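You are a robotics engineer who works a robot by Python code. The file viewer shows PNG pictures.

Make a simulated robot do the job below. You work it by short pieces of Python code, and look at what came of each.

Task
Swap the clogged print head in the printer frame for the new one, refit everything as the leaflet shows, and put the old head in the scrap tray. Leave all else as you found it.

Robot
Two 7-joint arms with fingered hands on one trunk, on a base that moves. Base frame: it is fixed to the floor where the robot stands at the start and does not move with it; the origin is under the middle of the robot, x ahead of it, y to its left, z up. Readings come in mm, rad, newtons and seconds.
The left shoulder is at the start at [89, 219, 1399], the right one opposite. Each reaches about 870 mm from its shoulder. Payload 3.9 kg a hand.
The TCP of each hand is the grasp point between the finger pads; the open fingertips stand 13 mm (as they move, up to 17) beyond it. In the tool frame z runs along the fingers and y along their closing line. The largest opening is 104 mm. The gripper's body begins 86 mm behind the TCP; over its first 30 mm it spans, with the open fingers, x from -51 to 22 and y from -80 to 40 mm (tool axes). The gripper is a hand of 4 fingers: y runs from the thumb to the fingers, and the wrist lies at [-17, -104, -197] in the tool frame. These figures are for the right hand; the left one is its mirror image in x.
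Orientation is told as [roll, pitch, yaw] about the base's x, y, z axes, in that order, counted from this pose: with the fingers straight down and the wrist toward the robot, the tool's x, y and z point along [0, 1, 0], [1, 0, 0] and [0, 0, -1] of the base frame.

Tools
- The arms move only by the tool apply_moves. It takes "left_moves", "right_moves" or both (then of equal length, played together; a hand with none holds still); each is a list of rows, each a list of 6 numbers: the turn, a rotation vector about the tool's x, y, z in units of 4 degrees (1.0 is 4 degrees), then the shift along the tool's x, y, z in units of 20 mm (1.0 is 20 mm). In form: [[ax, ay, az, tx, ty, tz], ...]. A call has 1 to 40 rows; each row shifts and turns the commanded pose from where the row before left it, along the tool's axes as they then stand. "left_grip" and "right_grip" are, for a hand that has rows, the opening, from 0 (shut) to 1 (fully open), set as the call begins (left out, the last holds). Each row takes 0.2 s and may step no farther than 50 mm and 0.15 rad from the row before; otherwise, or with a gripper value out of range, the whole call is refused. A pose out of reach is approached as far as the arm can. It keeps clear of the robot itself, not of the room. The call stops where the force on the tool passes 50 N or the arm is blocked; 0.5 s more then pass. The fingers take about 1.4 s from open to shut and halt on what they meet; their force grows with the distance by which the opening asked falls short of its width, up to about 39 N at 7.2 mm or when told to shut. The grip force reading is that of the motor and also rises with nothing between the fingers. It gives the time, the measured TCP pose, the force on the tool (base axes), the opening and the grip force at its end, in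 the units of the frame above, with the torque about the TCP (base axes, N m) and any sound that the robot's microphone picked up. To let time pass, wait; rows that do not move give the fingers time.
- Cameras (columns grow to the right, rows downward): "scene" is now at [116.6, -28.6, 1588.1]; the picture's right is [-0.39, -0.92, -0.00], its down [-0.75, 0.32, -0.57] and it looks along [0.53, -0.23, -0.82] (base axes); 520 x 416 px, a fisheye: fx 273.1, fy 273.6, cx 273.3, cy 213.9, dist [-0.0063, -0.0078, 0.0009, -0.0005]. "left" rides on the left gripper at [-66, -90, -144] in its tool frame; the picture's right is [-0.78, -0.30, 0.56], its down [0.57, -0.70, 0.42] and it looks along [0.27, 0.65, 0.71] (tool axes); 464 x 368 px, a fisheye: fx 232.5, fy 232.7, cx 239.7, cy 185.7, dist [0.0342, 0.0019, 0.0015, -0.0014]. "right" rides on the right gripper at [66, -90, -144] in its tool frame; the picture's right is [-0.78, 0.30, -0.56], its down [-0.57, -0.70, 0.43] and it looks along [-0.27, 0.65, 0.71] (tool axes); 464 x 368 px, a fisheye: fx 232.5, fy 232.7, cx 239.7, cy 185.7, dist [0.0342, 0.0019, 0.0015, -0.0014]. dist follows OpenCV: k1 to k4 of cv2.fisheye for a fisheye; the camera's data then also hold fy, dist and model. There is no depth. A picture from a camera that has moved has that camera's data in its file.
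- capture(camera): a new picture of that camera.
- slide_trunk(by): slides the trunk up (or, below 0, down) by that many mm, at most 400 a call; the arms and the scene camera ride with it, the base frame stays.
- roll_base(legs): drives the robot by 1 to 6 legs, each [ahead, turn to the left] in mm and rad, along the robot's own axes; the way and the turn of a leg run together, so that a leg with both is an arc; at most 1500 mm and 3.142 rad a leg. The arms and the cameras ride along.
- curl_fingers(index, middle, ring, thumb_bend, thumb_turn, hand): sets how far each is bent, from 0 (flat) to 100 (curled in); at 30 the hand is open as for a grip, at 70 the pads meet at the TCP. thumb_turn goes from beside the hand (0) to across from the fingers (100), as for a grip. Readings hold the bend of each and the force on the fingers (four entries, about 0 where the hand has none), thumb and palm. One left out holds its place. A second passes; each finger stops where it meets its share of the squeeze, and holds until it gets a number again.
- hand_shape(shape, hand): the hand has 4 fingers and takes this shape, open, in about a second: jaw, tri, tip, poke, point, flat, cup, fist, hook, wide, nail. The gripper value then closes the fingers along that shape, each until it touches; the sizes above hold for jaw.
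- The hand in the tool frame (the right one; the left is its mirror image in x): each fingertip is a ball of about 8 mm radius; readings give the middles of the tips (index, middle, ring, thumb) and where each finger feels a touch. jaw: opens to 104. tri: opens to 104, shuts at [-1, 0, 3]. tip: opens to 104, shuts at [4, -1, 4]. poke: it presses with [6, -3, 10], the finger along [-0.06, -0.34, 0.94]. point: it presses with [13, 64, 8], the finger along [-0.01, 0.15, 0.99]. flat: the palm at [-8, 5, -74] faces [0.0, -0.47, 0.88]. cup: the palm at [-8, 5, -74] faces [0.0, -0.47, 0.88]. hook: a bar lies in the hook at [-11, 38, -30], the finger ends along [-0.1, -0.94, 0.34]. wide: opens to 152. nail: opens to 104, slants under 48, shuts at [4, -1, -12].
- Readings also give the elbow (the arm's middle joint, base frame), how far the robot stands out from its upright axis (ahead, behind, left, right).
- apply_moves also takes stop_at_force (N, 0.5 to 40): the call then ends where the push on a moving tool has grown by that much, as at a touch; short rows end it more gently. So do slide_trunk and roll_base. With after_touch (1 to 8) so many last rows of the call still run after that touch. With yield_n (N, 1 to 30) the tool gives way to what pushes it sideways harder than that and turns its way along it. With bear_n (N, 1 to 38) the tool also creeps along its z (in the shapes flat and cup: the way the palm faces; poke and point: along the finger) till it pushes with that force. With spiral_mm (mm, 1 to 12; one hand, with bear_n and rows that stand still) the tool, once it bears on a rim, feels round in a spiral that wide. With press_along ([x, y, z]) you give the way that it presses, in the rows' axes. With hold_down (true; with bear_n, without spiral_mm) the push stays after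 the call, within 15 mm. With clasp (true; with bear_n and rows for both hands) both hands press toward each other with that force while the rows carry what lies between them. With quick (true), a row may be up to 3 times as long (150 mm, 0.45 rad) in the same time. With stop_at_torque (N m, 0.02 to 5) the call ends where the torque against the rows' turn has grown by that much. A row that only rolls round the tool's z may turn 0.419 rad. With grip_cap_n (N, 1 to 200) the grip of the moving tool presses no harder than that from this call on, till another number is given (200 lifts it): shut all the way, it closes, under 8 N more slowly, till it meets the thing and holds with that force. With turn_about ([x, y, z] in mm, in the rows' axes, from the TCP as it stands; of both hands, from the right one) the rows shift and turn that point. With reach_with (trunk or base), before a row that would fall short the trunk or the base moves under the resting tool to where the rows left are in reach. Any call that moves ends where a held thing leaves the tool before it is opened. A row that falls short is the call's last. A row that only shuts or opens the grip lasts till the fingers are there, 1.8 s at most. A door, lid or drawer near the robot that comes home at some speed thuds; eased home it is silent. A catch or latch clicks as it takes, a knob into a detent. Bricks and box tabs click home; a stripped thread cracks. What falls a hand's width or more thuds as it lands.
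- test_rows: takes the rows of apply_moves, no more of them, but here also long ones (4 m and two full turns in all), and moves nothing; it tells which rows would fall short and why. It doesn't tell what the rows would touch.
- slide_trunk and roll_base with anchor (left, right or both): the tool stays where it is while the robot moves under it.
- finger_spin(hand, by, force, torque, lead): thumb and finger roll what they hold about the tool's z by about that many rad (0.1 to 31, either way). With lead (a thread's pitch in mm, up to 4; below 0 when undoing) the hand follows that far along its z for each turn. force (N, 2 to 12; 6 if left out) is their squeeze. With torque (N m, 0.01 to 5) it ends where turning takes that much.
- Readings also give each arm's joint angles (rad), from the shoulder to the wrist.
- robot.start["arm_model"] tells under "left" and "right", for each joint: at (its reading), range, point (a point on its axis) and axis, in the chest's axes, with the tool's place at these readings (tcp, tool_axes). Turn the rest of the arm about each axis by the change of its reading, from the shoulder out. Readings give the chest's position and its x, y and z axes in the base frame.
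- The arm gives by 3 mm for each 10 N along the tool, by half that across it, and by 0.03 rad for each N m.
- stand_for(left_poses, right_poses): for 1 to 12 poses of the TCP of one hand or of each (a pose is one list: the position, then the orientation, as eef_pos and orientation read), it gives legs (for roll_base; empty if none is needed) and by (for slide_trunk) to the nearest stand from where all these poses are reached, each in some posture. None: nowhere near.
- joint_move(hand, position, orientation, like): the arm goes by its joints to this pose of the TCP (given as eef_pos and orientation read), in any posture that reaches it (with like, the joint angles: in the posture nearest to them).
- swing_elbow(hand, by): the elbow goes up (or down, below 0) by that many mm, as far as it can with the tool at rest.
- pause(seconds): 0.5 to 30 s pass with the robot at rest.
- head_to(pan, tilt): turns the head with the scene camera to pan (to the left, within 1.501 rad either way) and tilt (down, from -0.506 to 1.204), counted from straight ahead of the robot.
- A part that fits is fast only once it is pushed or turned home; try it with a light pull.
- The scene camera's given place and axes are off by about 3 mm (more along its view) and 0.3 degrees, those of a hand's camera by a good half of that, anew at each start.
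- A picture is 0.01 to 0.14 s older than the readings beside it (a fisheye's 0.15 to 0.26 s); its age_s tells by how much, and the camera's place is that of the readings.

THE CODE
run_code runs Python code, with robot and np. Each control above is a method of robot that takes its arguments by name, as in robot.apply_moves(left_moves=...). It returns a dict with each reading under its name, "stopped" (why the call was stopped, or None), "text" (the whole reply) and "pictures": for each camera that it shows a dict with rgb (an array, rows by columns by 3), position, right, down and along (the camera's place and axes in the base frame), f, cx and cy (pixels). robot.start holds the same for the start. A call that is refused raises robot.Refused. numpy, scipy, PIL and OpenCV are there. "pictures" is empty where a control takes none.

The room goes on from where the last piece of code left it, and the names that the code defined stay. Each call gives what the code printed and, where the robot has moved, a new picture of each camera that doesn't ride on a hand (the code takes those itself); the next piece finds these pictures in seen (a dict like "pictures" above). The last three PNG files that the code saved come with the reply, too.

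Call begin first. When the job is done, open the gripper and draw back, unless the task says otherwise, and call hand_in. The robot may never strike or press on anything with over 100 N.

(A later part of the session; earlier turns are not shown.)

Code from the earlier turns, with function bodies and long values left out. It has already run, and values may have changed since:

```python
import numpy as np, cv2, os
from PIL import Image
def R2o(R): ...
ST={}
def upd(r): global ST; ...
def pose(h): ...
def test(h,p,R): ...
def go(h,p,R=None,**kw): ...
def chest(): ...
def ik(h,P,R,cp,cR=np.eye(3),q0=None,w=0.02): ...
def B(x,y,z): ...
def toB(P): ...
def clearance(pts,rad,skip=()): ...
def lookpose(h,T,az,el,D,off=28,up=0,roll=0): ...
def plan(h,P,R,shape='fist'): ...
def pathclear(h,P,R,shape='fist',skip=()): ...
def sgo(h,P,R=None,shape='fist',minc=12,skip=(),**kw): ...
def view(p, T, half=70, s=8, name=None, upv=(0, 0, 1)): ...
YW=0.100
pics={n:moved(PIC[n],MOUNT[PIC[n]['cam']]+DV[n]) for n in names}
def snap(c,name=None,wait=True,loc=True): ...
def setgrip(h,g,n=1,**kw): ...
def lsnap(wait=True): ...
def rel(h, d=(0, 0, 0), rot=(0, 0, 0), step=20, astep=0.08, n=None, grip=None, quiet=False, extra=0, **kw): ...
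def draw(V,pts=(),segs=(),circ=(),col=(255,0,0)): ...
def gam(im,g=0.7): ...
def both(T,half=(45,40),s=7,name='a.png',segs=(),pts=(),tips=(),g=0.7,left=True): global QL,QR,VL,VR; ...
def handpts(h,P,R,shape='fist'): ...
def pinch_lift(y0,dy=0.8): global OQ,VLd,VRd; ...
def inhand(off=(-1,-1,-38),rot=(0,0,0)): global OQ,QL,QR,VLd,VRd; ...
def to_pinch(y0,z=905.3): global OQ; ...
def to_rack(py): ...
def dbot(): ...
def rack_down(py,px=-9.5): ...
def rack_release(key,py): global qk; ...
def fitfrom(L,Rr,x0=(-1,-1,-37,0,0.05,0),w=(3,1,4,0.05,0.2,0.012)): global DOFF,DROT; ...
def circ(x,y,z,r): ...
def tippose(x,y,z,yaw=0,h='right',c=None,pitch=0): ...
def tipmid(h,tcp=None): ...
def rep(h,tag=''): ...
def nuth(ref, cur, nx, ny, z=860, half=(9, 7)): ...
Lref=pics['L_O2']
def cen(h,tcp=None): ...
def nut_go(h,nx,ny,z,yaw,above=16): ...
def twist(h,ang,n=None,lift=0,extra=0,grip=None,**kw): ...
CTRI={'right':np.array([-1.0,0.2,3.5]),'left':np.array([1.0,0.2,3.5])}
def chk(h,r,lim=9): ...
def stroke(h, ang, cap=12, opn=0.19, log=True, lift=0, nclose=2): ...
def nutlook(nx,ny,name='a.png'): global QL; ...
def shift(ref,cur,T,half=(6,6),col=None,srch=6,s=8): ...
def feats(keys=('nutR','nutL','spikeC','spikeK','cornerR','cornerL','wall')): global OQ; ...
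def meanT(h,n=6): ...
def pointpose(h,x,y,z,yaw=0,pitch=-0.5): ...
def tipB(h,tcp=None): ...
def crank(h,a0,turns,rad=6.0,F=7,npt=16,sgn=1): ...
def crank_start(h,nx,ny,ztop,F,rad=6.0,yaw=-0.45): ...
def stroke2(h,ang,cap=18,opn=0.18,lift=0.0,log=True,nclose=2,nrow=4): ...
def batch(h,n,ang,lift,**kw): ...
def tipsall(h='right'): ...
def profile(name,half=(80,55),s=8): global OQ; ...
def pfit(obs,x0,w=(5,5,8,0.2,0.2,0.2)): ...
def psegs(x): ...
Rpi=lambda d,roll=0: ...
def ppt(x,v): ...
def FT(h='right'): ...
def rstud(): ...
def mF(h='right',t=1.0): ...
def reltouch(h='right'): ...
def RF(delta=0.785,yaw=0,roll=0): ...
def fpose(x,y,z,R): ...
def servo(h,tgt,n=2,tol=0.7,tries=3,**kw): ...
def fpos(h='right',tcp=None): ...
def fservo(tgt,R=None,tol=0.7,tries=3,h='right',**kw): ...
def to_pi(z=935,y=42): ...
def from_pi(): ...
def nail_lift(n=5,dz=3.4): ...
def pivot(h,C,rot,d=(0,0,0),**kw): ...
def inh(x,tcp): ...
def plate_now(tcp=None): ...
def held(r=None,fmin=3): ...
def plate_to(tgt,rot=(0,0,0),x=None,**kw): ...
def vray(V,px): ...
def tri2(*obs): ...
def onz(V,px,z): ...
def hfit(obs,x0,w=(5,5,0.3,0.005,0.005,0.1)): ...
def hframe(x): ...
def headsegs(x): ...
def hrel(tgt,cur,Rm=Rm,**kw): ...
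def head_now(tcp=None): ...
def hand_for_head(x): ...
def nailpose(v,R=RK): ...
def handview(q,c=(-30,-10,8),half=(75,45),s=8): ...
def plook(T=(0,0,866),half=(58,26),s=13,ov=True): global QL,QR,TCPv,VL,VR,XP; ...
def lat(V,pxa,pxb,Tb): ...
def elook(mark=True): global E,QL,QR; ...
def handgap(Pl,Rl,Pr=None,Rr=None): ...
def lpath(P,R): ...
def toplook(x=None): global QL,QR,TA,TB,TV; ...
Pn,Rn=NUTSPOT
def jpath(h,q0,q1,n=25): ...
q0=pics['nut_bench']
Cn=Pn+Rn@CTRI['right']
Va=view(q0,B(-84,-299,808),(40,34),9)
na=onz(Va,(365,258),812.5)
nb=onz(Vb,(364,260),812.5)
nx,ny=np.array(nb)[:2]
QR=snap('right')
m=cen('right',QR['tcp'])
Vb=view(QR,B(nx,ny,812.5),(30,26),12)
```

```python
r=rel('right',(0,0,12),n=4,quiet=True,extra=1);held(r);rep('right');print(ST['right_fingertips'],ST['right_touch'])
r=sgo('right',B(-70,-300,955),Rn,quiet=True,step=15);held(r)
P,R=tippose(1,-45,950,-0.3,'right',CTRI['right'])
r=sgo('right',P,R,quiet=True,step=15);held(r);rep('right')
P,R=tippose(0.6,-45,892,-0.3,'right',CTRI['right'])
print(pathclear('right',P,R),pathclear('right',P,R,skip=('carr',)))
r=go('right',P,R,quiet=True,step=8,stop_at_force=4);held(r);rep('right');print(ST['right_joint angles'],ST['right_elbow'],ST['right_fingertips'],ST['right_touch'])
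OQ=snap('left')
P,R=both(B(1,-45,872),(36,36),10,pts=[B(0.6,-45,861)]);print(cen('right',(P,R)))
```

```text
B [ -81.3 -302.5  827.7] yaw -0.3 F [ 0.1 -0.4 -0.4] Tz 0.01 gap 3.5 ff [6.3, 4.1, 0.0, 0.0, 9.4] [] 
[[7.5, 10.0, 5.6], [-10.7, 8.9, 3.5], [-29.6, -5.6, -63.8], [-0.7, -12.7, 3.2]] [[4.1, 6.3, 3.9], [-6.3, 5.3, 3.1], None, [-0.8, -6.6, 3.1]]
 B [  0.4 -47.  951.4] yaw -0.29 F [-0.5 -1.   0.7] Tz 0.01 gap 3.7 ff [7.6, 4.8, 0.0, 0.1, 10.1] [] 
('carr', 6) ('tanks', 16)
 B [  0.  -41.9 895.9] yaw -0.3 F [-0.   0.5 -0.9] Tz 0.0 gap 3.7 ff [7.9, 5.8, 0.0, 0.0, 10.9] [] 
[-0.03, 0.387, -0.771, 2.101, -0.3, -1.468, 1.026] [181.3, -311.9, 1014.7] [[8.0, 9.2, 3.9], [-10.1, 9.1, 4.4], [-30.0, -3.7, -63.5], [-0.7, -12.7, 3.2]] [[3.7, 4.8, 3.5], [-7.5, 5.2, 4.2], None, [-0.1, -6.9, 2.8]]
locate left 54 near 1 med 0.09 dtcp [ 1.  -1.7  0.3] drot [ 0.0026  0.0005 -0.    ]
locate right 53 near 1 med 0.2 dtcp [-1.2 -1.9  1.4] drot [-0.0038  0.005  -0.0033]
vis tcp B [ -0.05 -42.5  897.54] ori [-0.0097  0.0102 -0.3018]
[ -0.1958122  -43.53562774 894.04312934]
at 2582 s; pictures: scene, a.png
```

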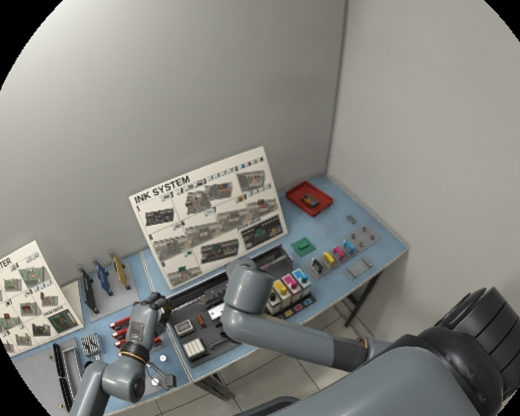

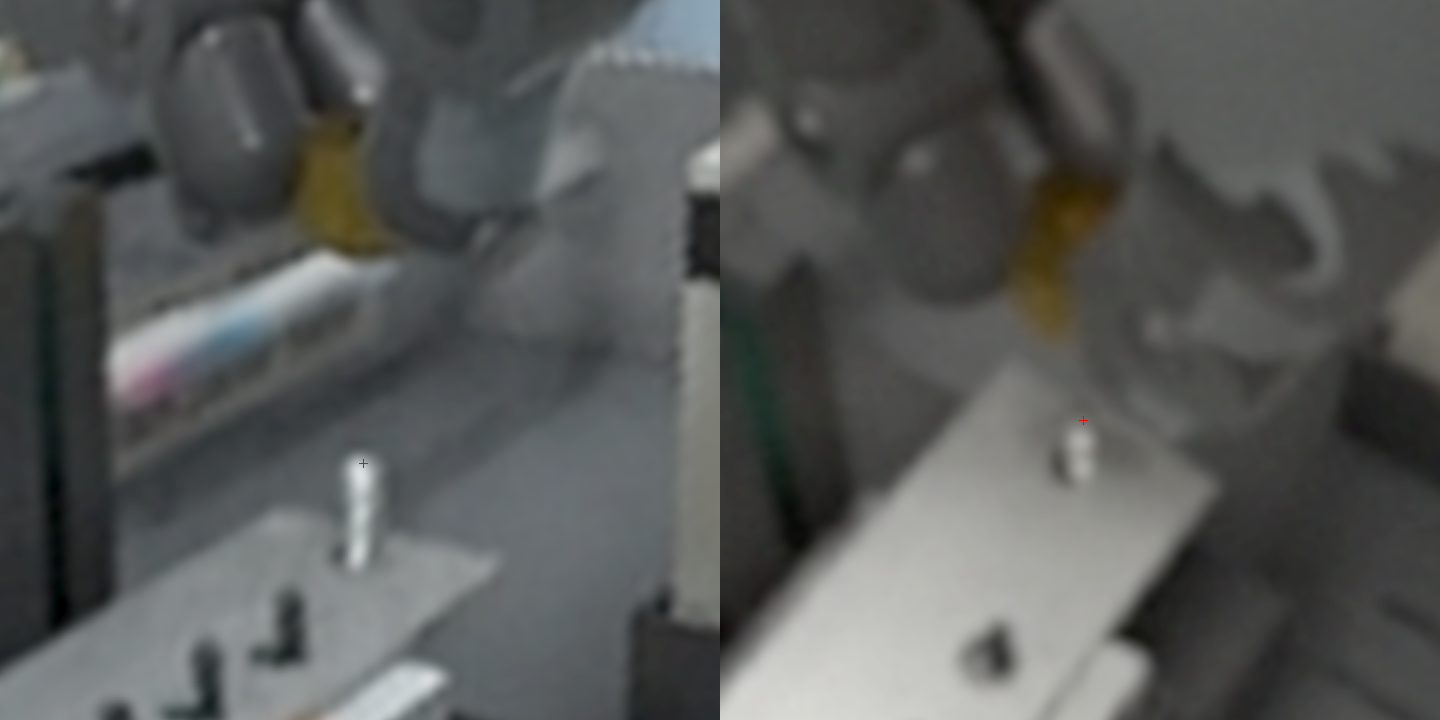

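```python
m=cen('right',(P,R))
r=rel('right',(0.6-m[0],-45-m[1],875-m[2]),n=6,stop_at_force=3,quiet=True,extra=1);held(r);rep('right')
def nlook(h='right',z=866,half=(20,20),s=18):
    global QR,QL,VL,VR
    y=-45 if h=='right' else 45
    QR=snap('right');QL=lsnap(False) if h=='right' else snap('left',wait=False)
    q=QR if h=='right' else QL
    m=cen(h,q['tcp']);print('centre vis',m.round(1),'kin',cen(h,pose(h)).round(1))
    VL=view(QL,B(0.6,y,z),half,s);VR=view(QR,B(0.6,y,z),half,s)
    for V in(VL,VR):V['im']=gam(V['im'],0.7);draw(V,[B(0.6,y,861),B(0.6,y,850.5)])
    Image.fromarray(np.hstack([VL['im'],VR['im']])).save('a.png');return m
m=nlook()
```

```text
B [  2.3 -44.2 876.9] yaw -0.3 F [-0.3  0.1  0.2] Tz 0.02 gap 3.7 ff [7.9, 5.8, 0.0, 0.1, 11.0] [] 
locate right 45 near 1 med 0.19 dtcp [-0.4  0.7  0.8] drot [-0.0026  0.0044 -0.0013]
centre vis [  1.3 -44.8 874.2] kin [  2.2 -45.3 873.5]
at 2585 s; pictures: scene, a.png
```

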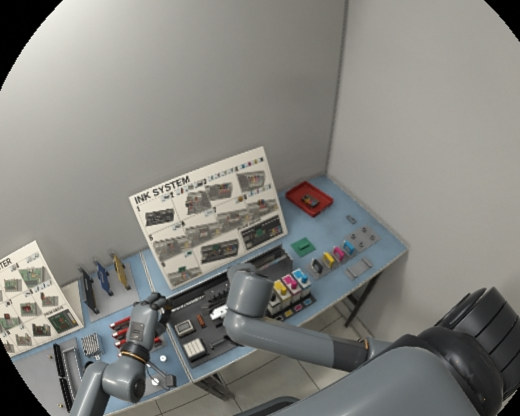

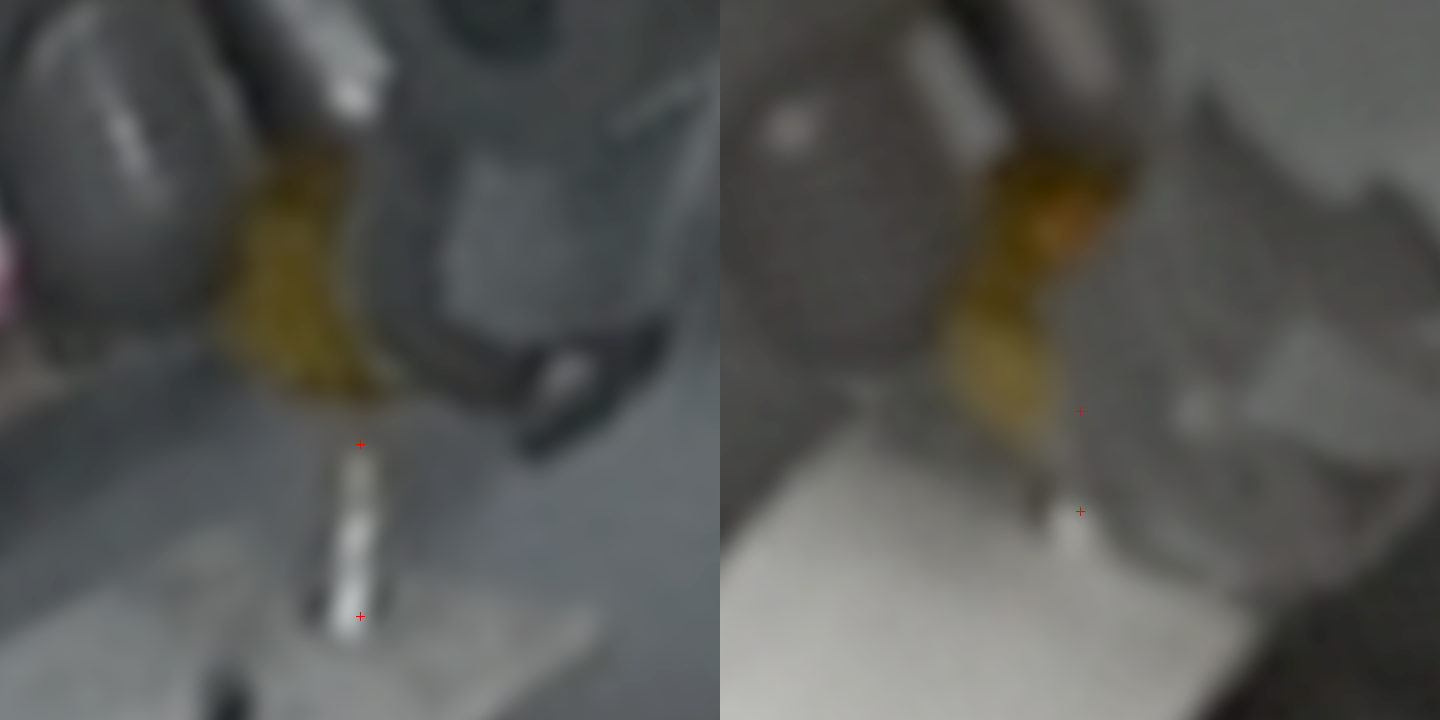

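```python
r=rel('right',(-0.7,0.2,-8),n=8,stop_at_force=2.5,quiet=True,extra=1);rep('right');print(ST['right_fingertips'],ST['right_touch'])
m=nlook()
```

```text
B [  1.4 -43.8 872.2] yaw -0.3 F [0.7 0.9 0. ] Tz 0.03 gap 3.5 ff [8.6, 6.5, 0.1, 0.0, 11.5] [] stopped in row 7 (right hand): the force on the tool changed by as much as was asked; the commanded pose now lies on the row's line, as far along as the tool got
[[8.0, 9.2, 3.9], [-10.1, 9.1, 4.4], [-30.0, -3.7, -63.5], [-0.7, -12.7, 3.2]] [[4.1, 5.1, 4.7], [-6.0, 5.1, 4.3], None, [0.3, -7.0, 2.8]]
locate right 46 near 1 med 0.21 dtcp [-0.9  0.5  0.6] drot [-0.0016  0.0046 -0.002 ]
centre vis [  0.1 -45.  870.6] kin [  0.3 -44.7 870. ]
at 2587 s; pictures: scene, a.png
```

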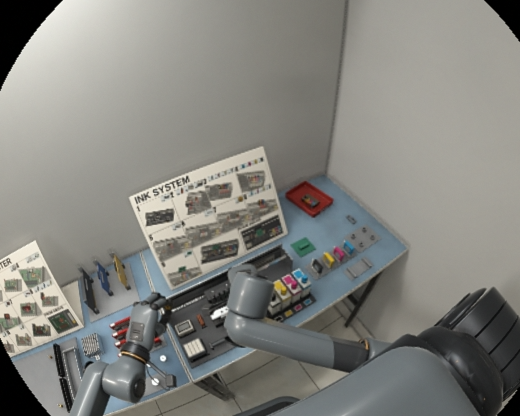

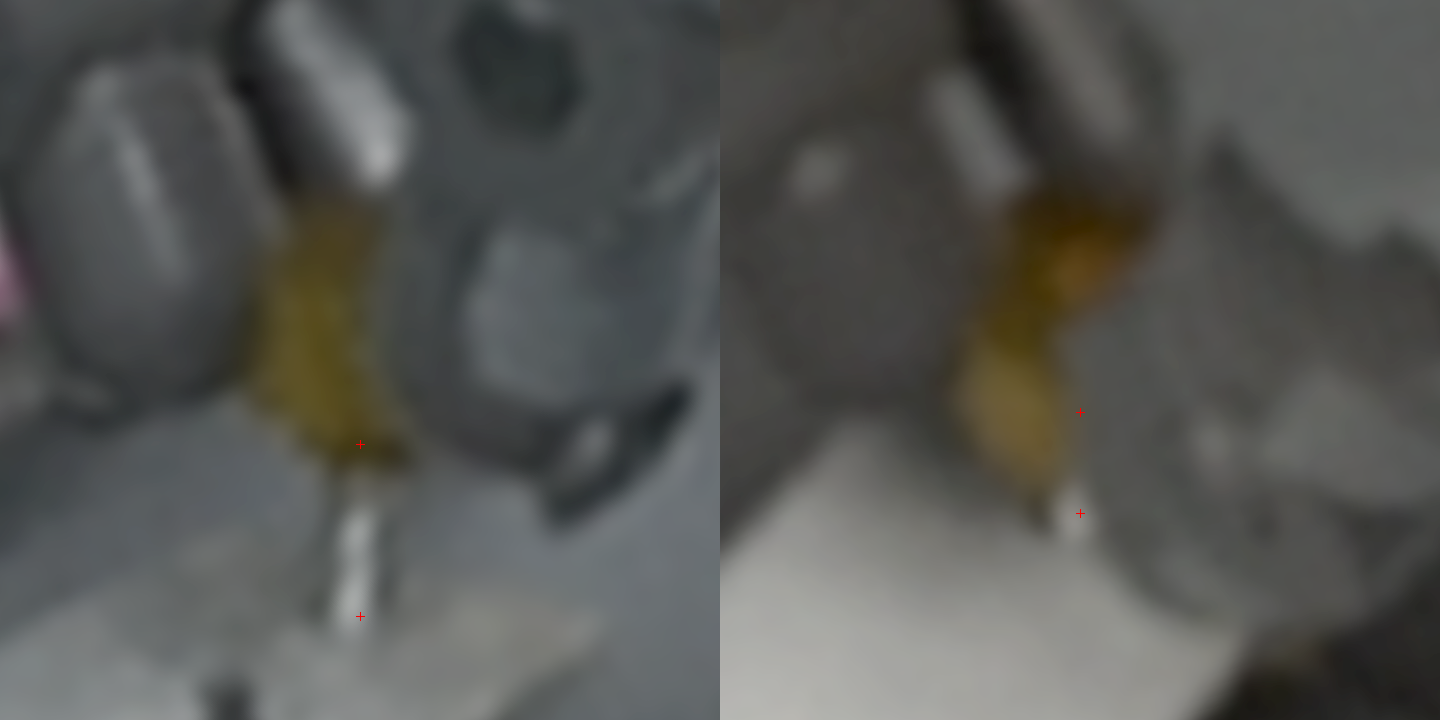

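```python
r=rel('right',(0.5,0.3,1.5),n=2,quiet=True)
r=rel('right',(0.9,0.5,0),n=2,quiet=True,extra=1);rep('right')
m=nlook();A=np.array(Image.open('a.png'))
r=rel('right',(0,0,-5),n=7,stop_at_force=2.5,quiet=True,extra=1);rep('right');print(ST['right_fingertips'],ST['right_touch'])
m=nlook();Image.fromarray(np.vstack([A,np.array(Image.open('a.png'))])).save('a.png')
```

```text
B [  2.2 -42.6 874.1] yaw -0.3 F [-1.  -0.2  0.5] Tz -0.04 gap 3.6 ff [8.4, 6.4, 0.1, 0.0, 11.9] [] 
locate right 46 near 1 med 0.19 dtcp [-1.4 -0.3  0.5] drot [-0.0023  0.0035 -0.0032]
centre vis [  1.5 -44.4 871.7] kin [  1.9 -43.6 870.5]
 B [  1.8 -42.4 870. ] yaw -0.3 F [-0.1  0.3  0.4] Tz 0.02 gap 3.6 ff [8.4, 6.4, 0.0, 0.0, 11.8] [] 
[[8.0, 9.2, 3.9], [-10.1, 9.1, 4.4], [-30.0, -3.7, -63.5], [-0.7, -12.7, 3.2]] [[3.4, 5.2, 3.9], [-6.6, 5.3, 3.5], None, [-0.8, -6.7, 2.9]]
locate right 45 near 1 med 0.18 dtcp [-2.  -1.2  0.1] drot [-0.0038  0.0038 -0.0047]
centre vis [  2.  -44.3 867.6] kin [  1.7 -43.4 866.5]
at 2592 s; pictures: scene, a.png
```

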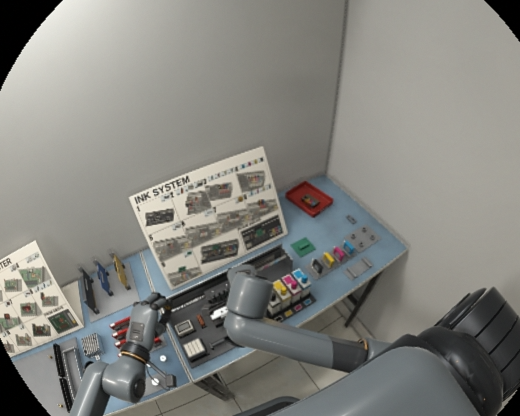

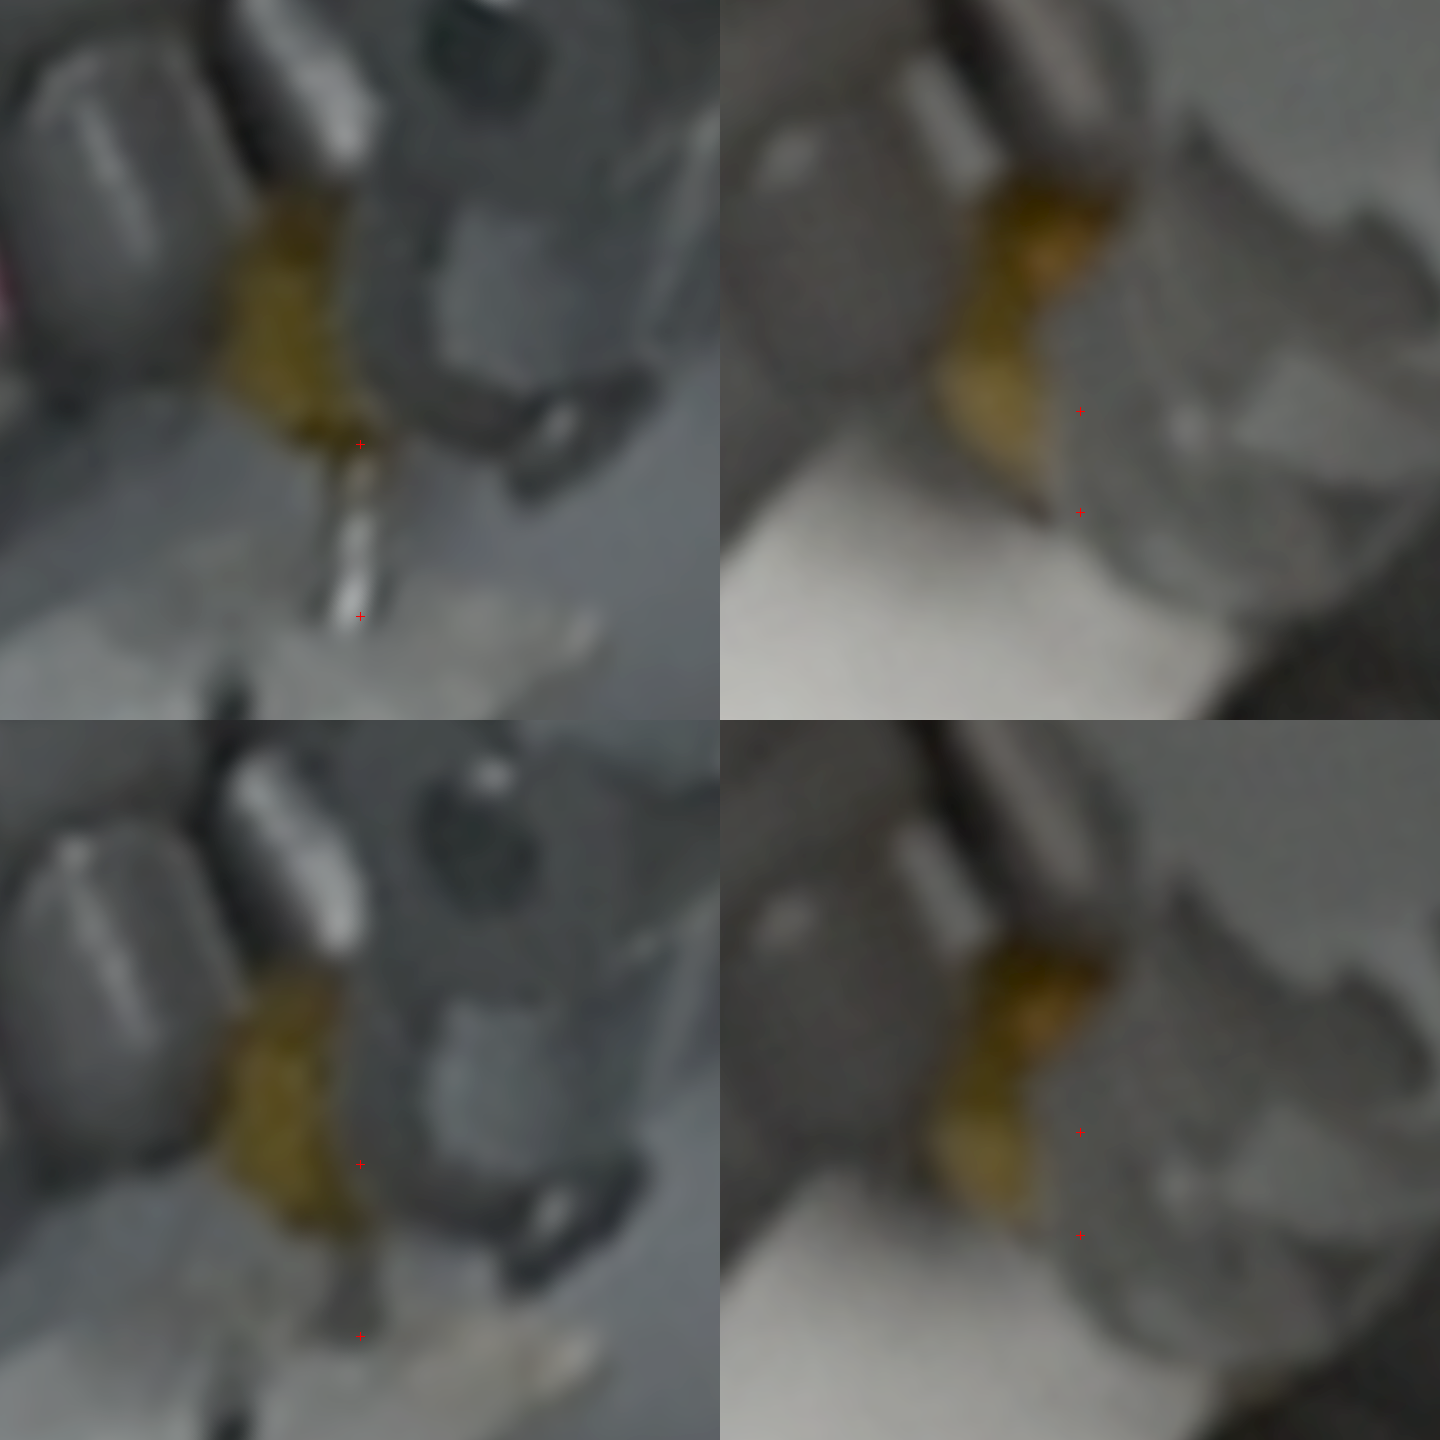

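```python
r=rel('right',(0,0,-8),n=10,stop_at_force=3,quiet=True,extra=1);rep('right');print(ST['right_fingertips'],ST['right_touch'])
m=nlook(z=860)
```

```text
B [  2. -44. 864.] yaw -0.3 F [-1.  -0.5  1.2] Tz -0.01 gap 2.6 ff [8.5, 6.5, 0.1, 0.0, 11.9] [] stopped in row 10 (right hand): the force on the tool changed by as much as was asked; the commanded pose now lies on the row's line, as far along as the tool got
[[6.8, 8.6, 4.6], [-10.1, 9.1, 4.4], [-30.0, -3.7, -63.5], [-0.7, -12.7, 3.2]] [[3.9, 5.1, 3.6], [-6.8, 4.7, 3.5], None, [-0.6, -6.8, 2.9]]
locate right 46 near 1 med 0.18 dtcp [-1.5 -1.3  2. ] drot [-0.0033  0.0031 -0.0047]
centre vis [  1.6 -44.6 862.7] kin [  1.9 -45.  860.5]
at 2595 s; pictures: scene, a.png
```

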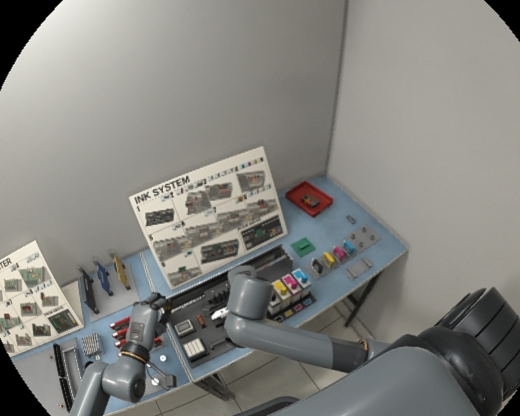

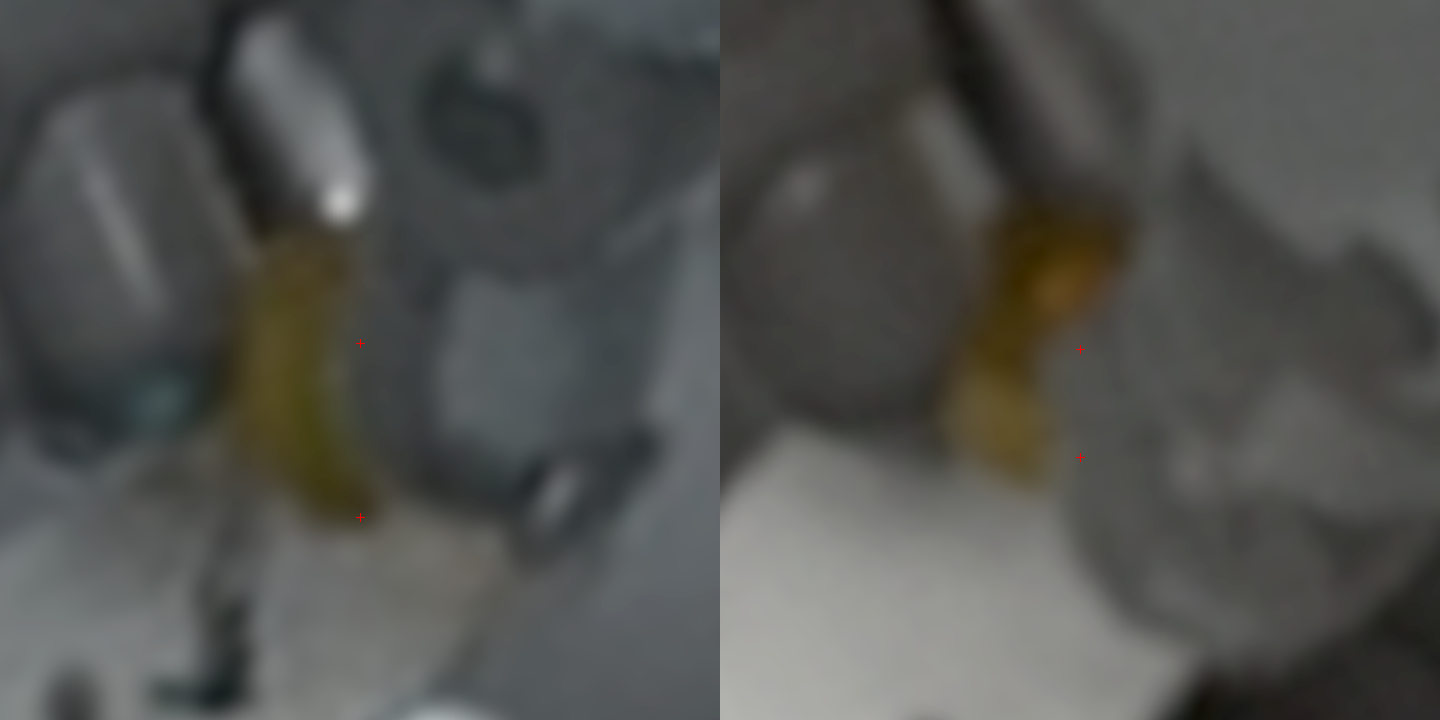

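```python
r=twist('right',-0.7,n=6,lift=-0.4,extra=1);rep('right')
r=setgrip('right',0.2,n=2);rep('right')
r=twist('right',0.8,n=6,extra=1);rep('right');print(cen('right').round(1))
r=rel('right',(0,0,22),n=5,quiet=True,extra=1,stop_at_force=4);rep('right')
feats(('nutR','spikeC','spikeK','cornerR','cornerL','wall'))
a=view(Lref,B(1,-45,856),(22,18),16);b=view(OQ,B(1,-45,856),(22,18),16)
Image.fromarray(np.hstack([gam(a['im'],0.7),gam(b['im'],0.7)])).save('a.png')
```

```text
B [  3.2 -42.4 864.3] yaw -1.0 F [ 1.1 -2.5  2.5] Tz 0.01 gap 3.2 ff [9.9, 7.8, 0.0, 0.0, 11.6] [] 
 B [  3.3 -42.8 864.7] yaw -1.0 F [-0.3 -0.8 -0.5] Tz 0.02 gap 21.8 ff [0.1, 0.0, 0.1, 0.0, 0.6] [] 
 B [  3.3 -42.8 865.1] yaw -0.2 F [ 0.2 -0.7 -0.9] Tz -0.01 gap 21.8 ff [0.4, 0.0, 0.1, 0.0, 0.2] [] 
[  2.4 -44.8 860.9]
 B [  3.3 -43.7 885.1] yaw -0.2 F [-0.  -0.1  0. ] Tz 0.02 gap 21.8 ff [0.1, 0.1, 0.1, 0.1, 0.0] [] 
locate left 51 near 1 med 0.08 dtcp [ 0.8 -1.5  0.3] drot [0.0027 0.0001 0.0001]
{'nutR': [2.43, 0.97], 'spikeC': [0.14, 0.96], 'spikeK': [0.28, 0.97], 'cornerR': [0.14, 0.97], 'cornerL': [0.59, 0.97], 'wall': [0.0, 0.99]}
at 2602 s; pictures: scene, a.png
```

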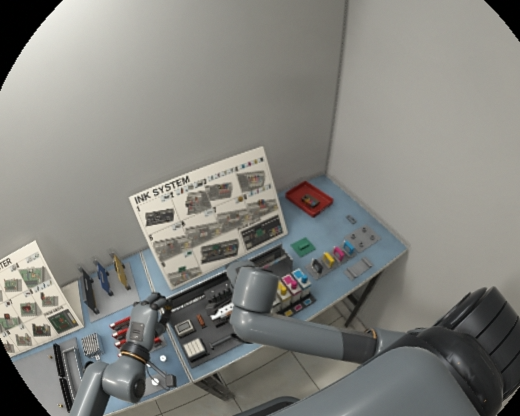

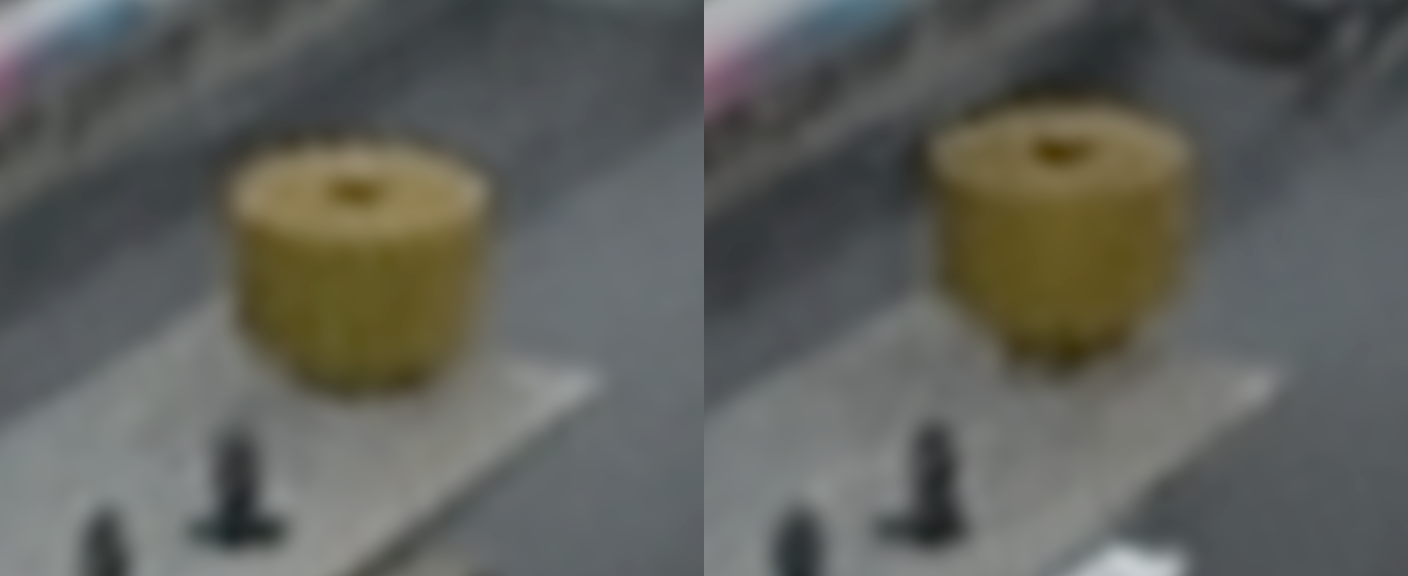

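```python
m=nut_go('right',1.3,-44.8,861.3,-0.2)
batch('right',10,-0.8,-0.09,cap=16)
print(cen('right').round(1));rep('right')
r=rel('right',(0,0,22),n=5,quiet=True,extra=1,stop_at_force=4)
feats(('nutR','spikeC','spikeK','cornerR','cornerL','wall'))
```

```text
centre [  1.2 -44.5 861.2] None
Tz [-0.01, 0.01, 0.04, 0.0, 0.02, -0.01, 0.01, 0.04, 0.04, 0.04] 
minf [6.0, 6.0, 8.0, 6.0, 7.0, 7.0, 6.0, 5.0, 5.0, 7.0] 
Flat [2.0, 1.0, 1.0, 1.0, 1.0, 2.0, 1.0, 1.0, 1.0, 0.0] 
Fz [-1.0, 1.0, -0.0, 1.0, 1.0, -0.0, -0.0, -0.0, -0.0, -0.0] t 64
[  1.3 -45.1 861.1]
 B [  2.4 -44.5 862.9] yaw -0.2 F [ 1.2 -0.5 -0.9] Tz 0.0 gap 20.8 ff [0.2, 0.1, 0.0, 0.0, 0.0] [] 
locate left 52 near 1 med 0.08 dtcp [ 0.8 -1.5  0.3] drot [0.0025 0.0002 0.    ]
{'nutR': [1.62, 0.98], 'spikeC': [0.14, 0.96], 'spikeK': [0.28, 0.97], 'cornerR': [0.14, 0.97], 'cornerL': [0.59, 0.97], 'wall': [0.0, 0.99]}
at 2663 s; pictures: scene
```

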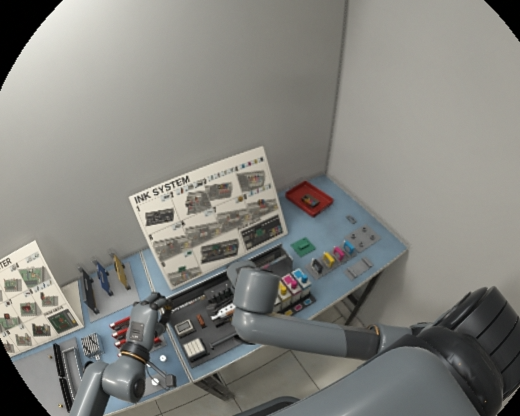

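```python
m=nut_go('right',1.2,-44.8,860.8,-0.2)
batch('right',14,-0.8,-0.05,cap=16)
print(cen('right').round(1));rep('right')
r=rel('right',(0,0,22),n=5,quiet=True,extra=1,stop_at_force=4)
feats(('nutR','spikeC','spikeK','cornerR','cornerL','wall'))
```

```text
centre [  1.2 -45.  860.7] None
Tz [-0.02, 0.01, 0.01, 0.03, -0.01, 0.05, 0.01, 0.04, 0.0, 0.01, 0.01, 0.03, 0.03, 0.05] 
minf [6.0, 7.0, 6.0, 5.0, 6.0, 7.0, 6.0, 4.0, 7.0, 5.0, 6.0, 5.0, 7.0, 7.0] 
Flat [1.0, 1.0, 0.0, 1.0, 3.0, 1.0, 4.0, 1.0, 1.0, 1.0, 0.0, 1.0, 0.0, 4.0] 
Fz [1.0, 1.0, -0.0, 0.0, 1.0, -0.0, 0.0, 1.0, -0.0, -1.0, -1.0, 0.0, 2.0, -1.0] t 90
[  1.5 -44.9 859.1]
 B [  1.8 -44.1 863.1] yaw -0.2 F [ 0.3 -0.3  0.2] Tz -0.01 gap 18.9 ff [0.4, 0.0, 0.0, 0.0, 0.0] [] 
locate left 51 near 1 med 0.08 dtcp [ 0.8 -1.5  0.3] drot [0.0026 0.0002 0.0001]
{'nutR': [0.4, 0.99], 'spikeC': [0.14, 0.97], 'spikeK': [0.28, 0.97], 'cornerR': [0.14, 0.97], 'cornerL': [0.59, 0.97], 'wall': [0.0, 0.99]}
at 2744 s; pictures: scene
```

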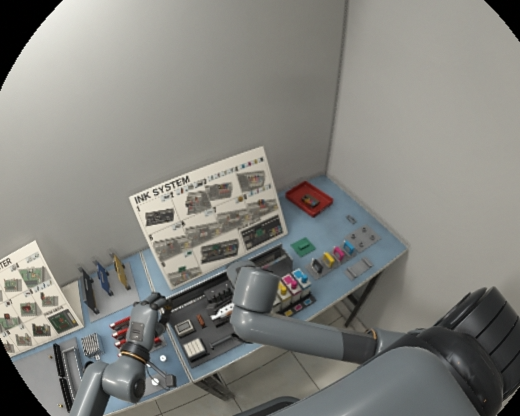

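```python
r=rel('right',(-20,10,60),step=12,quiet=True);rep('right')
for k,q in pics.items():
    if isinstance(q,dict) and q.get('cam')=='right' and 'tcp' in q and abs(toB(q['position'])[1])<200: print(k,toB(q['position']).round(0),toB(q['tcp'][0]).round(0),(R2o(q['tcp'][1])-[0,0,YW]).round(2))
LP=[tippose(1,45,z,yw,'left',CTRI['left']) for yw in(0.28,0.65,1.04) for z in(860,900)]
cp,cR=chest();out=[]
for az in(-15,0,15):
  for el in(15,25):
    for D in(190,220):
      for off,up in((28,0),(38,0),(35,-15),(35,15)):
        for roll in(-30,-15,0,15,30):
            P,R=lookpose('right',B(1,45,860),az,el,D,off,up,roll)
            c=clearance(*handpts('right',P,R,'fist'));c2=clearance(P[None],np.array([24.]))
            g=min(handgap(a,b,P,R) for a,b in LP)
            if min(c[1],c2[1])<18 or g<25: continue
            q,e,mg,pts=ik('right',P,R,cp,cR)
            if e<1 and mg.min()>0.15: out.append((round(float(np.abs(q-ST['right_joint angles']).max()),2),az,el,D,off,up,roll,toB(P).round(0).tolist(),(R2o(R)-[0,0,YW]).round(2).tolist(),c,c2,round(g),q.round(2).tolist()))
out.sort()
for o in out[:14]:print(o)
```

```text
B [-15.9 -32.  944.8] yaw -0.2 F [-0.5 -0.2  0. ] Tz 0.0 gap 18.9 ff [0.0, 0.0, 0.1, 0.0, 0.1] [] 
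R_plate [ -90.   25. 1049.] [ -1. -42. 904.] [-0.01 -0.   -0.01]
plate_lifted_R [-168.  111.  881.] [ -1.  35. 882.] [ 0.35 -1.07 -0.36]
parked [-213. -187.  883.] [ -48. -268.  895.] [ 0.27 -1.12 -0.33]
old_R [ -57.   26. 1109.] [ 32. -40. 962.] [-0.  0. -0.]
seat_R [-86. -81. 993.] [ -7.   0. 849.] [-0.   -0.02  1.42]
pocket_R [ -93.  -82. 1107.] [-14.   0. 963.] [-0.01 -0.02  1.42]
new_R [ -60.   26. 1111.] [ 29. -40. 964.] [-0.  0. -0.]
(1.13, -15, 25, 220, 35, 15, -15, [-120.0, -46.0, 864.0], [0.04, -0.48, -0.71], ('tanks', 43), ('frame', 33), 38, [-0.5, 0.33, -0.97, 1.91, -1.35, -1.38, 1.76])
(1.28, -15, 25, 220, 28, 0, 15, [-86.0, -19.0, 860.0], [0.47, -0.52, -0.87], ('tanks', 35), ('frame', 25), 42, [-0.4, 0.41, -1.0, 1.81, -1.43, -1.26, 2.25])
(1.3, -15, 15, 220, 35, 15, -15, [-120.0, -46.0, 848.0], [0.13, -0.63, -0.76], ('tanks', 50), ('frame', 18), 63, [-0.47, 0.35, -0.97, 1.76, -1.51, -1.39, 2.01])
(1.32, -15, 25, 220, 38, 0, -15, [-99.0, -46.0, 887.0], [0.27, -0.67, -0.84], ('tanks', 42), ('tanks', 29), 30, [-0.46, 0.37, -0.96, 1.84, -1.54, -1.38, 2.04])
(1.34, -15, 25, 220, 38, 0, 0, [-110.0, -37.0, 860.0], [0.49, -0.52, -1.08], ('tanks', 46), ('frame', 26), 59, [-0.48, 0.32, -0.97, 1.78, -1.49, -1.39, 2.3])
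(1.37, -15, 15, 220, 35, 15, -30, [-113.0, -53.0, 879.0], [-0.17, -0.72, -0.5], ('tanks', 47), ('tanks', 33), 38, [-0.46, 0.35, -0.97, 1.8, -1.59, -1.41, 1.74])
(1.4, -15, 15, 220, 28, 0, 0, [-81.0, -25.0, 871.0], [0.31, -0.79, -0.68], ('tanks', 32), ('carr', 32), 38, [-0.34, 0.45, -1.02, 1.72, -1.61, -1.32, 2.19])
(1.48, -15, 15, 220, 38, 0, -15, [-103.0, -45.0, 874.0], [0.41, -0.81, -0.94], ('tanks', 48), ('tanks', 31), 55, [-0.42, 0.36, -0.97, 1.67, -1.7, -1.44, 2.28])
(1.54, -15, 25, 220, 35, -15, 15, [-83.0, -36.0, 892.0], [0.74, -0.68, -1.17], ('tanks', 39), ('tanks', 30), 41, [-0.4, 0.36, -0.97, 1.71, -1.66, -1.42, 2.5])
(1.61, -15, 15, 220, 35, -15, 0, [-80.0, -33.0, 906.0], [0.69, -0.98, -1.05], ('tanks', 47), ('carr', 32), 29, [-0.31, 0.42, -1.01, 1.62, -1.83, -1.48, 2.44])
(1.74, -15, 15, 220, 35, -15, 15, [-88.0, -35.0, 881.0], [0.93, -0.77, -1.3], ('tanks', 45), ('tanks', 32), 58, [-0.34, 0.35, -0.99, 1.53, -1.78, -1.53, 2.71])
(1.78, -15, 25, 220, 35, -15, 30, [-93.0, -31.0, 868.0], [0.89, -0.48, -1.37], ('tanks', 45), ('frame', 33), 65, [-0.42, 0.28, -0.96, 1.63, -1.61, -1.45, 2.75])
(1.79, -15, 25, 190, 35, -15, 30, [-67.0, -38.0, 855.0], [0.89, -0.48, -1.37], ('tanks', 23), ('carr', 18), 55, [-0.37, 0.26, -0.92, 1.57, -1.59, -1.41, 2.76])
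at 2745 s; pictures: scene
```

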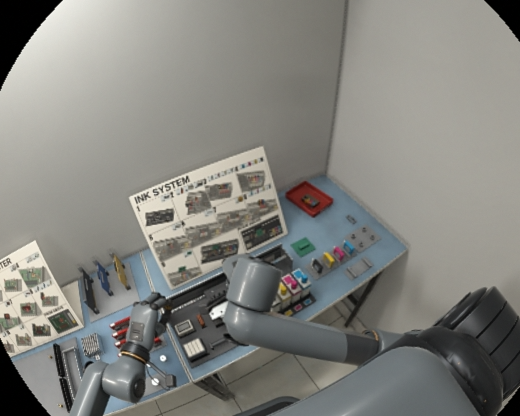

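```python
OR1=lookpose('right',B(1,45,860),-15,15,220,38,0,-15)
sgo('right',OR1[0]+[0,0,70],OR1[1],quiet=True,step=15);sgo('right',*OR1,quiet=True,step=10,stop_at_force=4);rep('right');print(ST['right_joint angles'],ST['right_elbow'])
RREF=snap('right')
print(ST['left_joint angles'],ST['left_elbow'])
cp,cR=chest()
for yw in(0.28,0.65,1.04):
    P,R=tippose(1,45,861,yw,'left',CTRI['left']);plan('left',P,R)
    q,e,mg,pts=ik('left',P,R,cp,cR,q0=np.array([1.5,0.71,-1.99,1.91,-2.36,1.27,-0.8]));print('  high',q.round(2),round(e,1),mg.min().round(2),pts[3].round())
P,R=tippose(1,45,935,0.6,'left',CTRI['left']);print(test('left',P,R)[:200],lpath(P,R))
V=view(RREF,B(1,20,858),(60,30),10);Image.fromarray(gam(V['im'],0.7)).save('a.png')
```

```text
B [-104.8  -46.1  873.3] yaw -0.95 F [-0.3  0.3 -0.5] Tz 0.01 gap 18.9 ff [0.1, 0.1, 0.1, 0.0, 0.0] [] 
[-0.284, 0.452, -1.122, 1.681, -1.548, -1.599, 2.271] [94.8, -322.0, 1024.2]
locate right 60 near 4 med 0.19 dtcp [-0.2 -0.5  1.1] drot [ 0.0028 -0.001  -0.0037]
[-0.234, 0.752, -0.454, 1.957, -2.616, -0.059, -3.025] [130.8, 410.2, 1072.4]
[541. -20. 864.] [0.   0.   0.38] ('carr', -12) ik 0.0 [ 1.64  0.31 -1.98  1.67 -2.17  1.25 -0.79] mg 0.59 3 elb [ 480.  190. 1310.]
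  high [ 1.64  0.31 -1.98  1.67 -2.17  1.25 -0.79] 0.0 0.59 [ 480.  190. 1310.]
[541. -20. 864.] [0.   0.   0.75] ('carr', -12) ik 13.0 [-0.67 -0.37 -0.25  1.92 -2.86  0.54 -3.  ] mg 0.0 5 elb [  41.  101. 1056.]
  high [ 1.62  0.22 -1.96  1.51 -1.96  1.37 -0.62] 0.0 0.6 [ 477.  168. 1298.]
[541. -19. 864.] [0.   0.   1.14] ('carr', -12) ik 18.5 [-0.81 -0.4  -0.33  1.87 -2.86  0.19 -3.  ] mg 0.0 2 elb [  19.   85. 1077.]
  high [ 1.59  0.16 -1.95  1.33 -1.75  1.48 -0.45] 0.0 0.53 [ 473.  153. 1283.]
left hand would fall short: row 2, 3, 4, 5, 6, 7, 8, 9, 10 (row 2: joint 5, 7 at its end (1 is at the shoulder); short by 4.0 mm and 0.052 rad; another posture of the arm reaches the last pose; with r (('carr', 49), 55)
at 2752 s; pictures: scene, a.png
```

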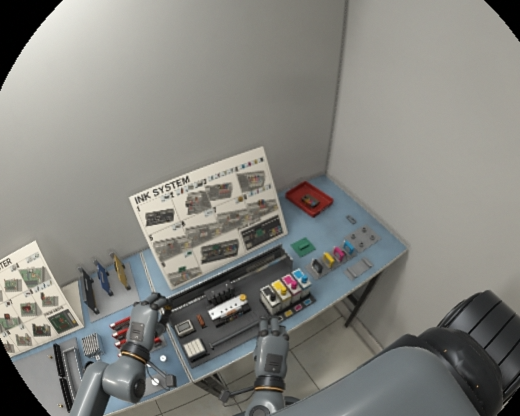

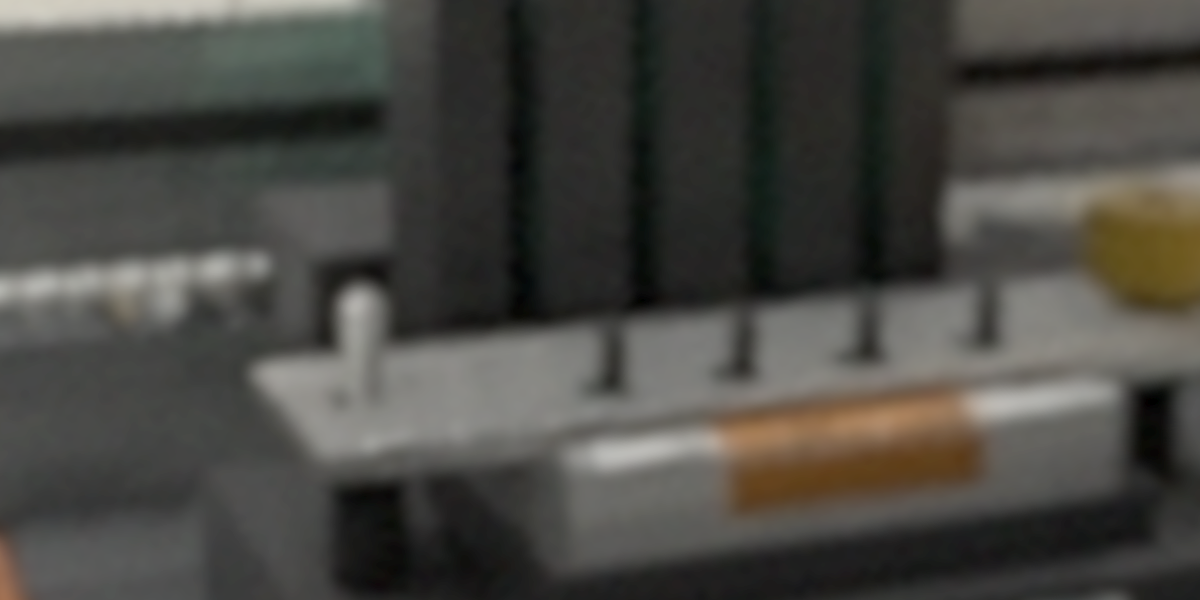

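```python
r=rel('left',(0,0,50),step=12,quiet=True);rep('left')
r=upd(robot.swing_elbow(hand='left',by=250));rep('left');print(ST['left_joint angles'],ST['left_elbow'])
for P,R in [tippose(10,100,950,-0.4,'left',CTRI['left']),tippose(1,60,945,0.2,'left',CTRI['left']),tippose(1,45,935,0.6,'left',CTRI['left'])]:
    print(test('left',P,R)[:160],lpath(P,R))
```

```text
B [ 35.4 141.  969.4] yaw -0.52 F [ 0.5 -0.8 -0.9] Tz -0.04 gap 6.3 ff [4.7, 4.6, 0.0, 0.0, 6.6] [] 
 B [ 35.5 141.1 969.2] yaw -0.52 F [-0.3  0.2  0.1] Tz -0.02 gap 6.3 ff [4.8, 4.6, 0.1, 0.1, 6.6] [] 
[-0.258, 0.796, -0.354, 2.152, -2.831, 0.112, -2.74] [126.5, 421.8, 1082.2]
every row is in reach
left fingertips at the last pose, as now bent (base frame): [[550.0, 25.0, 949.0], [556.0, 43.0, 948.0], [549.0, 65.0, 1016.0], [533.0, 39 (('carr', 67), 96)
left hand would fall short: row 3, 4, 5, 6, 7, 8 (row 3: joint 5, 7 at its end (1 is at the shoulder); short by 14.0 mm and 0.14 rad; another posture of the arm (('carr', 60), 92)
left hand would fall short: row 2, 3, 4, 5, 6, 7, 8, 9, 10 (row 2: joint 5, 7 at its end (1 is at the shoulder); short by 4.0 mm and 0.035 rad; another posture  (('carr', 50), 88)
at 2754 s; pictures: scene
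```

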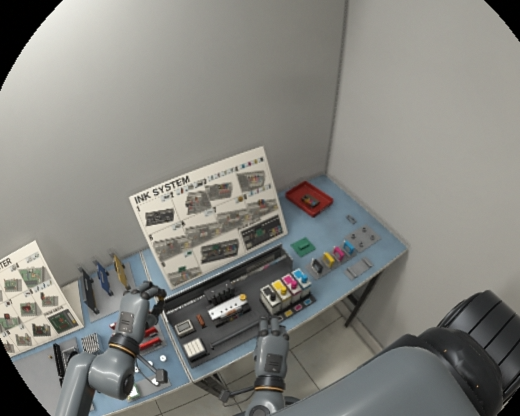

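```python
P,R=tippose(25,90,955,-0.9,'left',CTRI['left']);print(lpath(P,R))
r=go('left',P,R,quiet=True,step=12,astep=0.07);rep('left');print(ST['left_joint angles'],ST['left_elbow'])
r=upd(robot.swing_elbow(hand='left',by=200));rep('left');print(ST['left_joint angles'],ST['left_elbow'])
for P,R in [tippose(1,60,945,0.2,'left',CTRI['left']),tippose(1,45,935,0.6,'left',CTRI['left'])]:
    print(test('left',P,R)[:160],lpath(P,R))
```

```text
(('carr', 70), 96)
 B [ 22.8  88.  957. ] yaw -0.9 F [1.3 0.5 0.2] Tz 0.03 gap 5.9 ff [4.1, 4.8, 0.0, 0.1, 6.5] [] 
[0.656, 0.935, -0.874, 1.984, -2.208, 0.977, -2.873] [351.4, 422.2, 1167.0]
 B [ 23.3  88.3 957. ] yaw -0.9 F [-0.6  0.2 -0.4] Tz 0.01 gap 6.6 ff [4.9, 5.0, 0.2, 0.1, 7.3] [] 
[1.613, 1.016, -1.881, 1.983, -2.136, 0.482, -2.258] [429.3, 379.0, 1361.2]
every row is in reach
left fingertips at the last pose, as now bent (base frame): [[552.0, -9.0, 944.0], [546.0, 9.0, 945.0], [528.0, 23.0, 1013.0], [530.0, -7. (('carr', 60), 114)
every row is in reach
left fingertips at the last pose, as now bent (base frame): [[555.0, -18.0, 934.0], [542.0, -5.0, 936.0], [520.0, 1.0, 1003.0], [533.0, -2 (('carr', 50), 102)
at 2759 s; pictures: scene
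```

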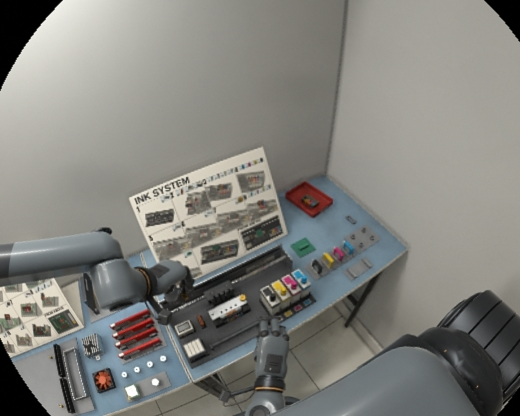

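```python
P,R=tippose(0.6,45,935,0.6,'left',CTRI['left'])
r=go('left',P,R,quiet=True,step=12,astep=0.07);rep('left');print(ST['left_joint angles'],ST['left_elbow'])
P,R=tippose(0.6,45,886,0.6,'left',CTRI['left'])
r=go('left',P,R,quiet=True,step=8,stop_at_force=4);rep('left');print(ST['left_fingertips'],ST['left_touch'])
m=nlook('left',z=870,half=(24,26),s=15)
```

```text
B [  2.8  44.1 940.1] yaw 0.6 F [-0.4 -0.1  0.6] Tz -0.01 gap 6.6 ff [4.8, 5.0, 0.0, 0.0, 7.2] [] 
[1.349, 0.445, -1.508, 1.723, -2.271, 1.763, -0.867] [474.8, 249.5, 1251.5]
 B [  0.6  42.9 889.3] yaw 0.6 F [-0.6  0.1  0.5] Tz 0.01 gap 5.7 ff [4.8, 4.4, 0.0, 0.0, 6.4] [] 
[[-8.0, 10.2, 4.7], [10.5, 9.3, 3.3], [30.3, -4.0, -63.8], [0.6, -11.9, 2.4]] [[-5.9, 7.5, 3.1], [6.4, 5.1, 3.1], None, [0.2, -4.8, 2.5]]
locate right 30 near 3 med 0.26 dtcp [-0.1 -0.8  1. ] drot [ 0.003  -0.0014 -0.0033]
locate left 20 near 0 med 0.05 dtcp [-1.1  0.9 -0.9] drot [-0.0006  0.0009 -0.001 ]
centre vis [ -0.8  45.9 886.3] kin [  0.2  43.7 886. ]
at 2767 s; pictures: scene, a.png
```

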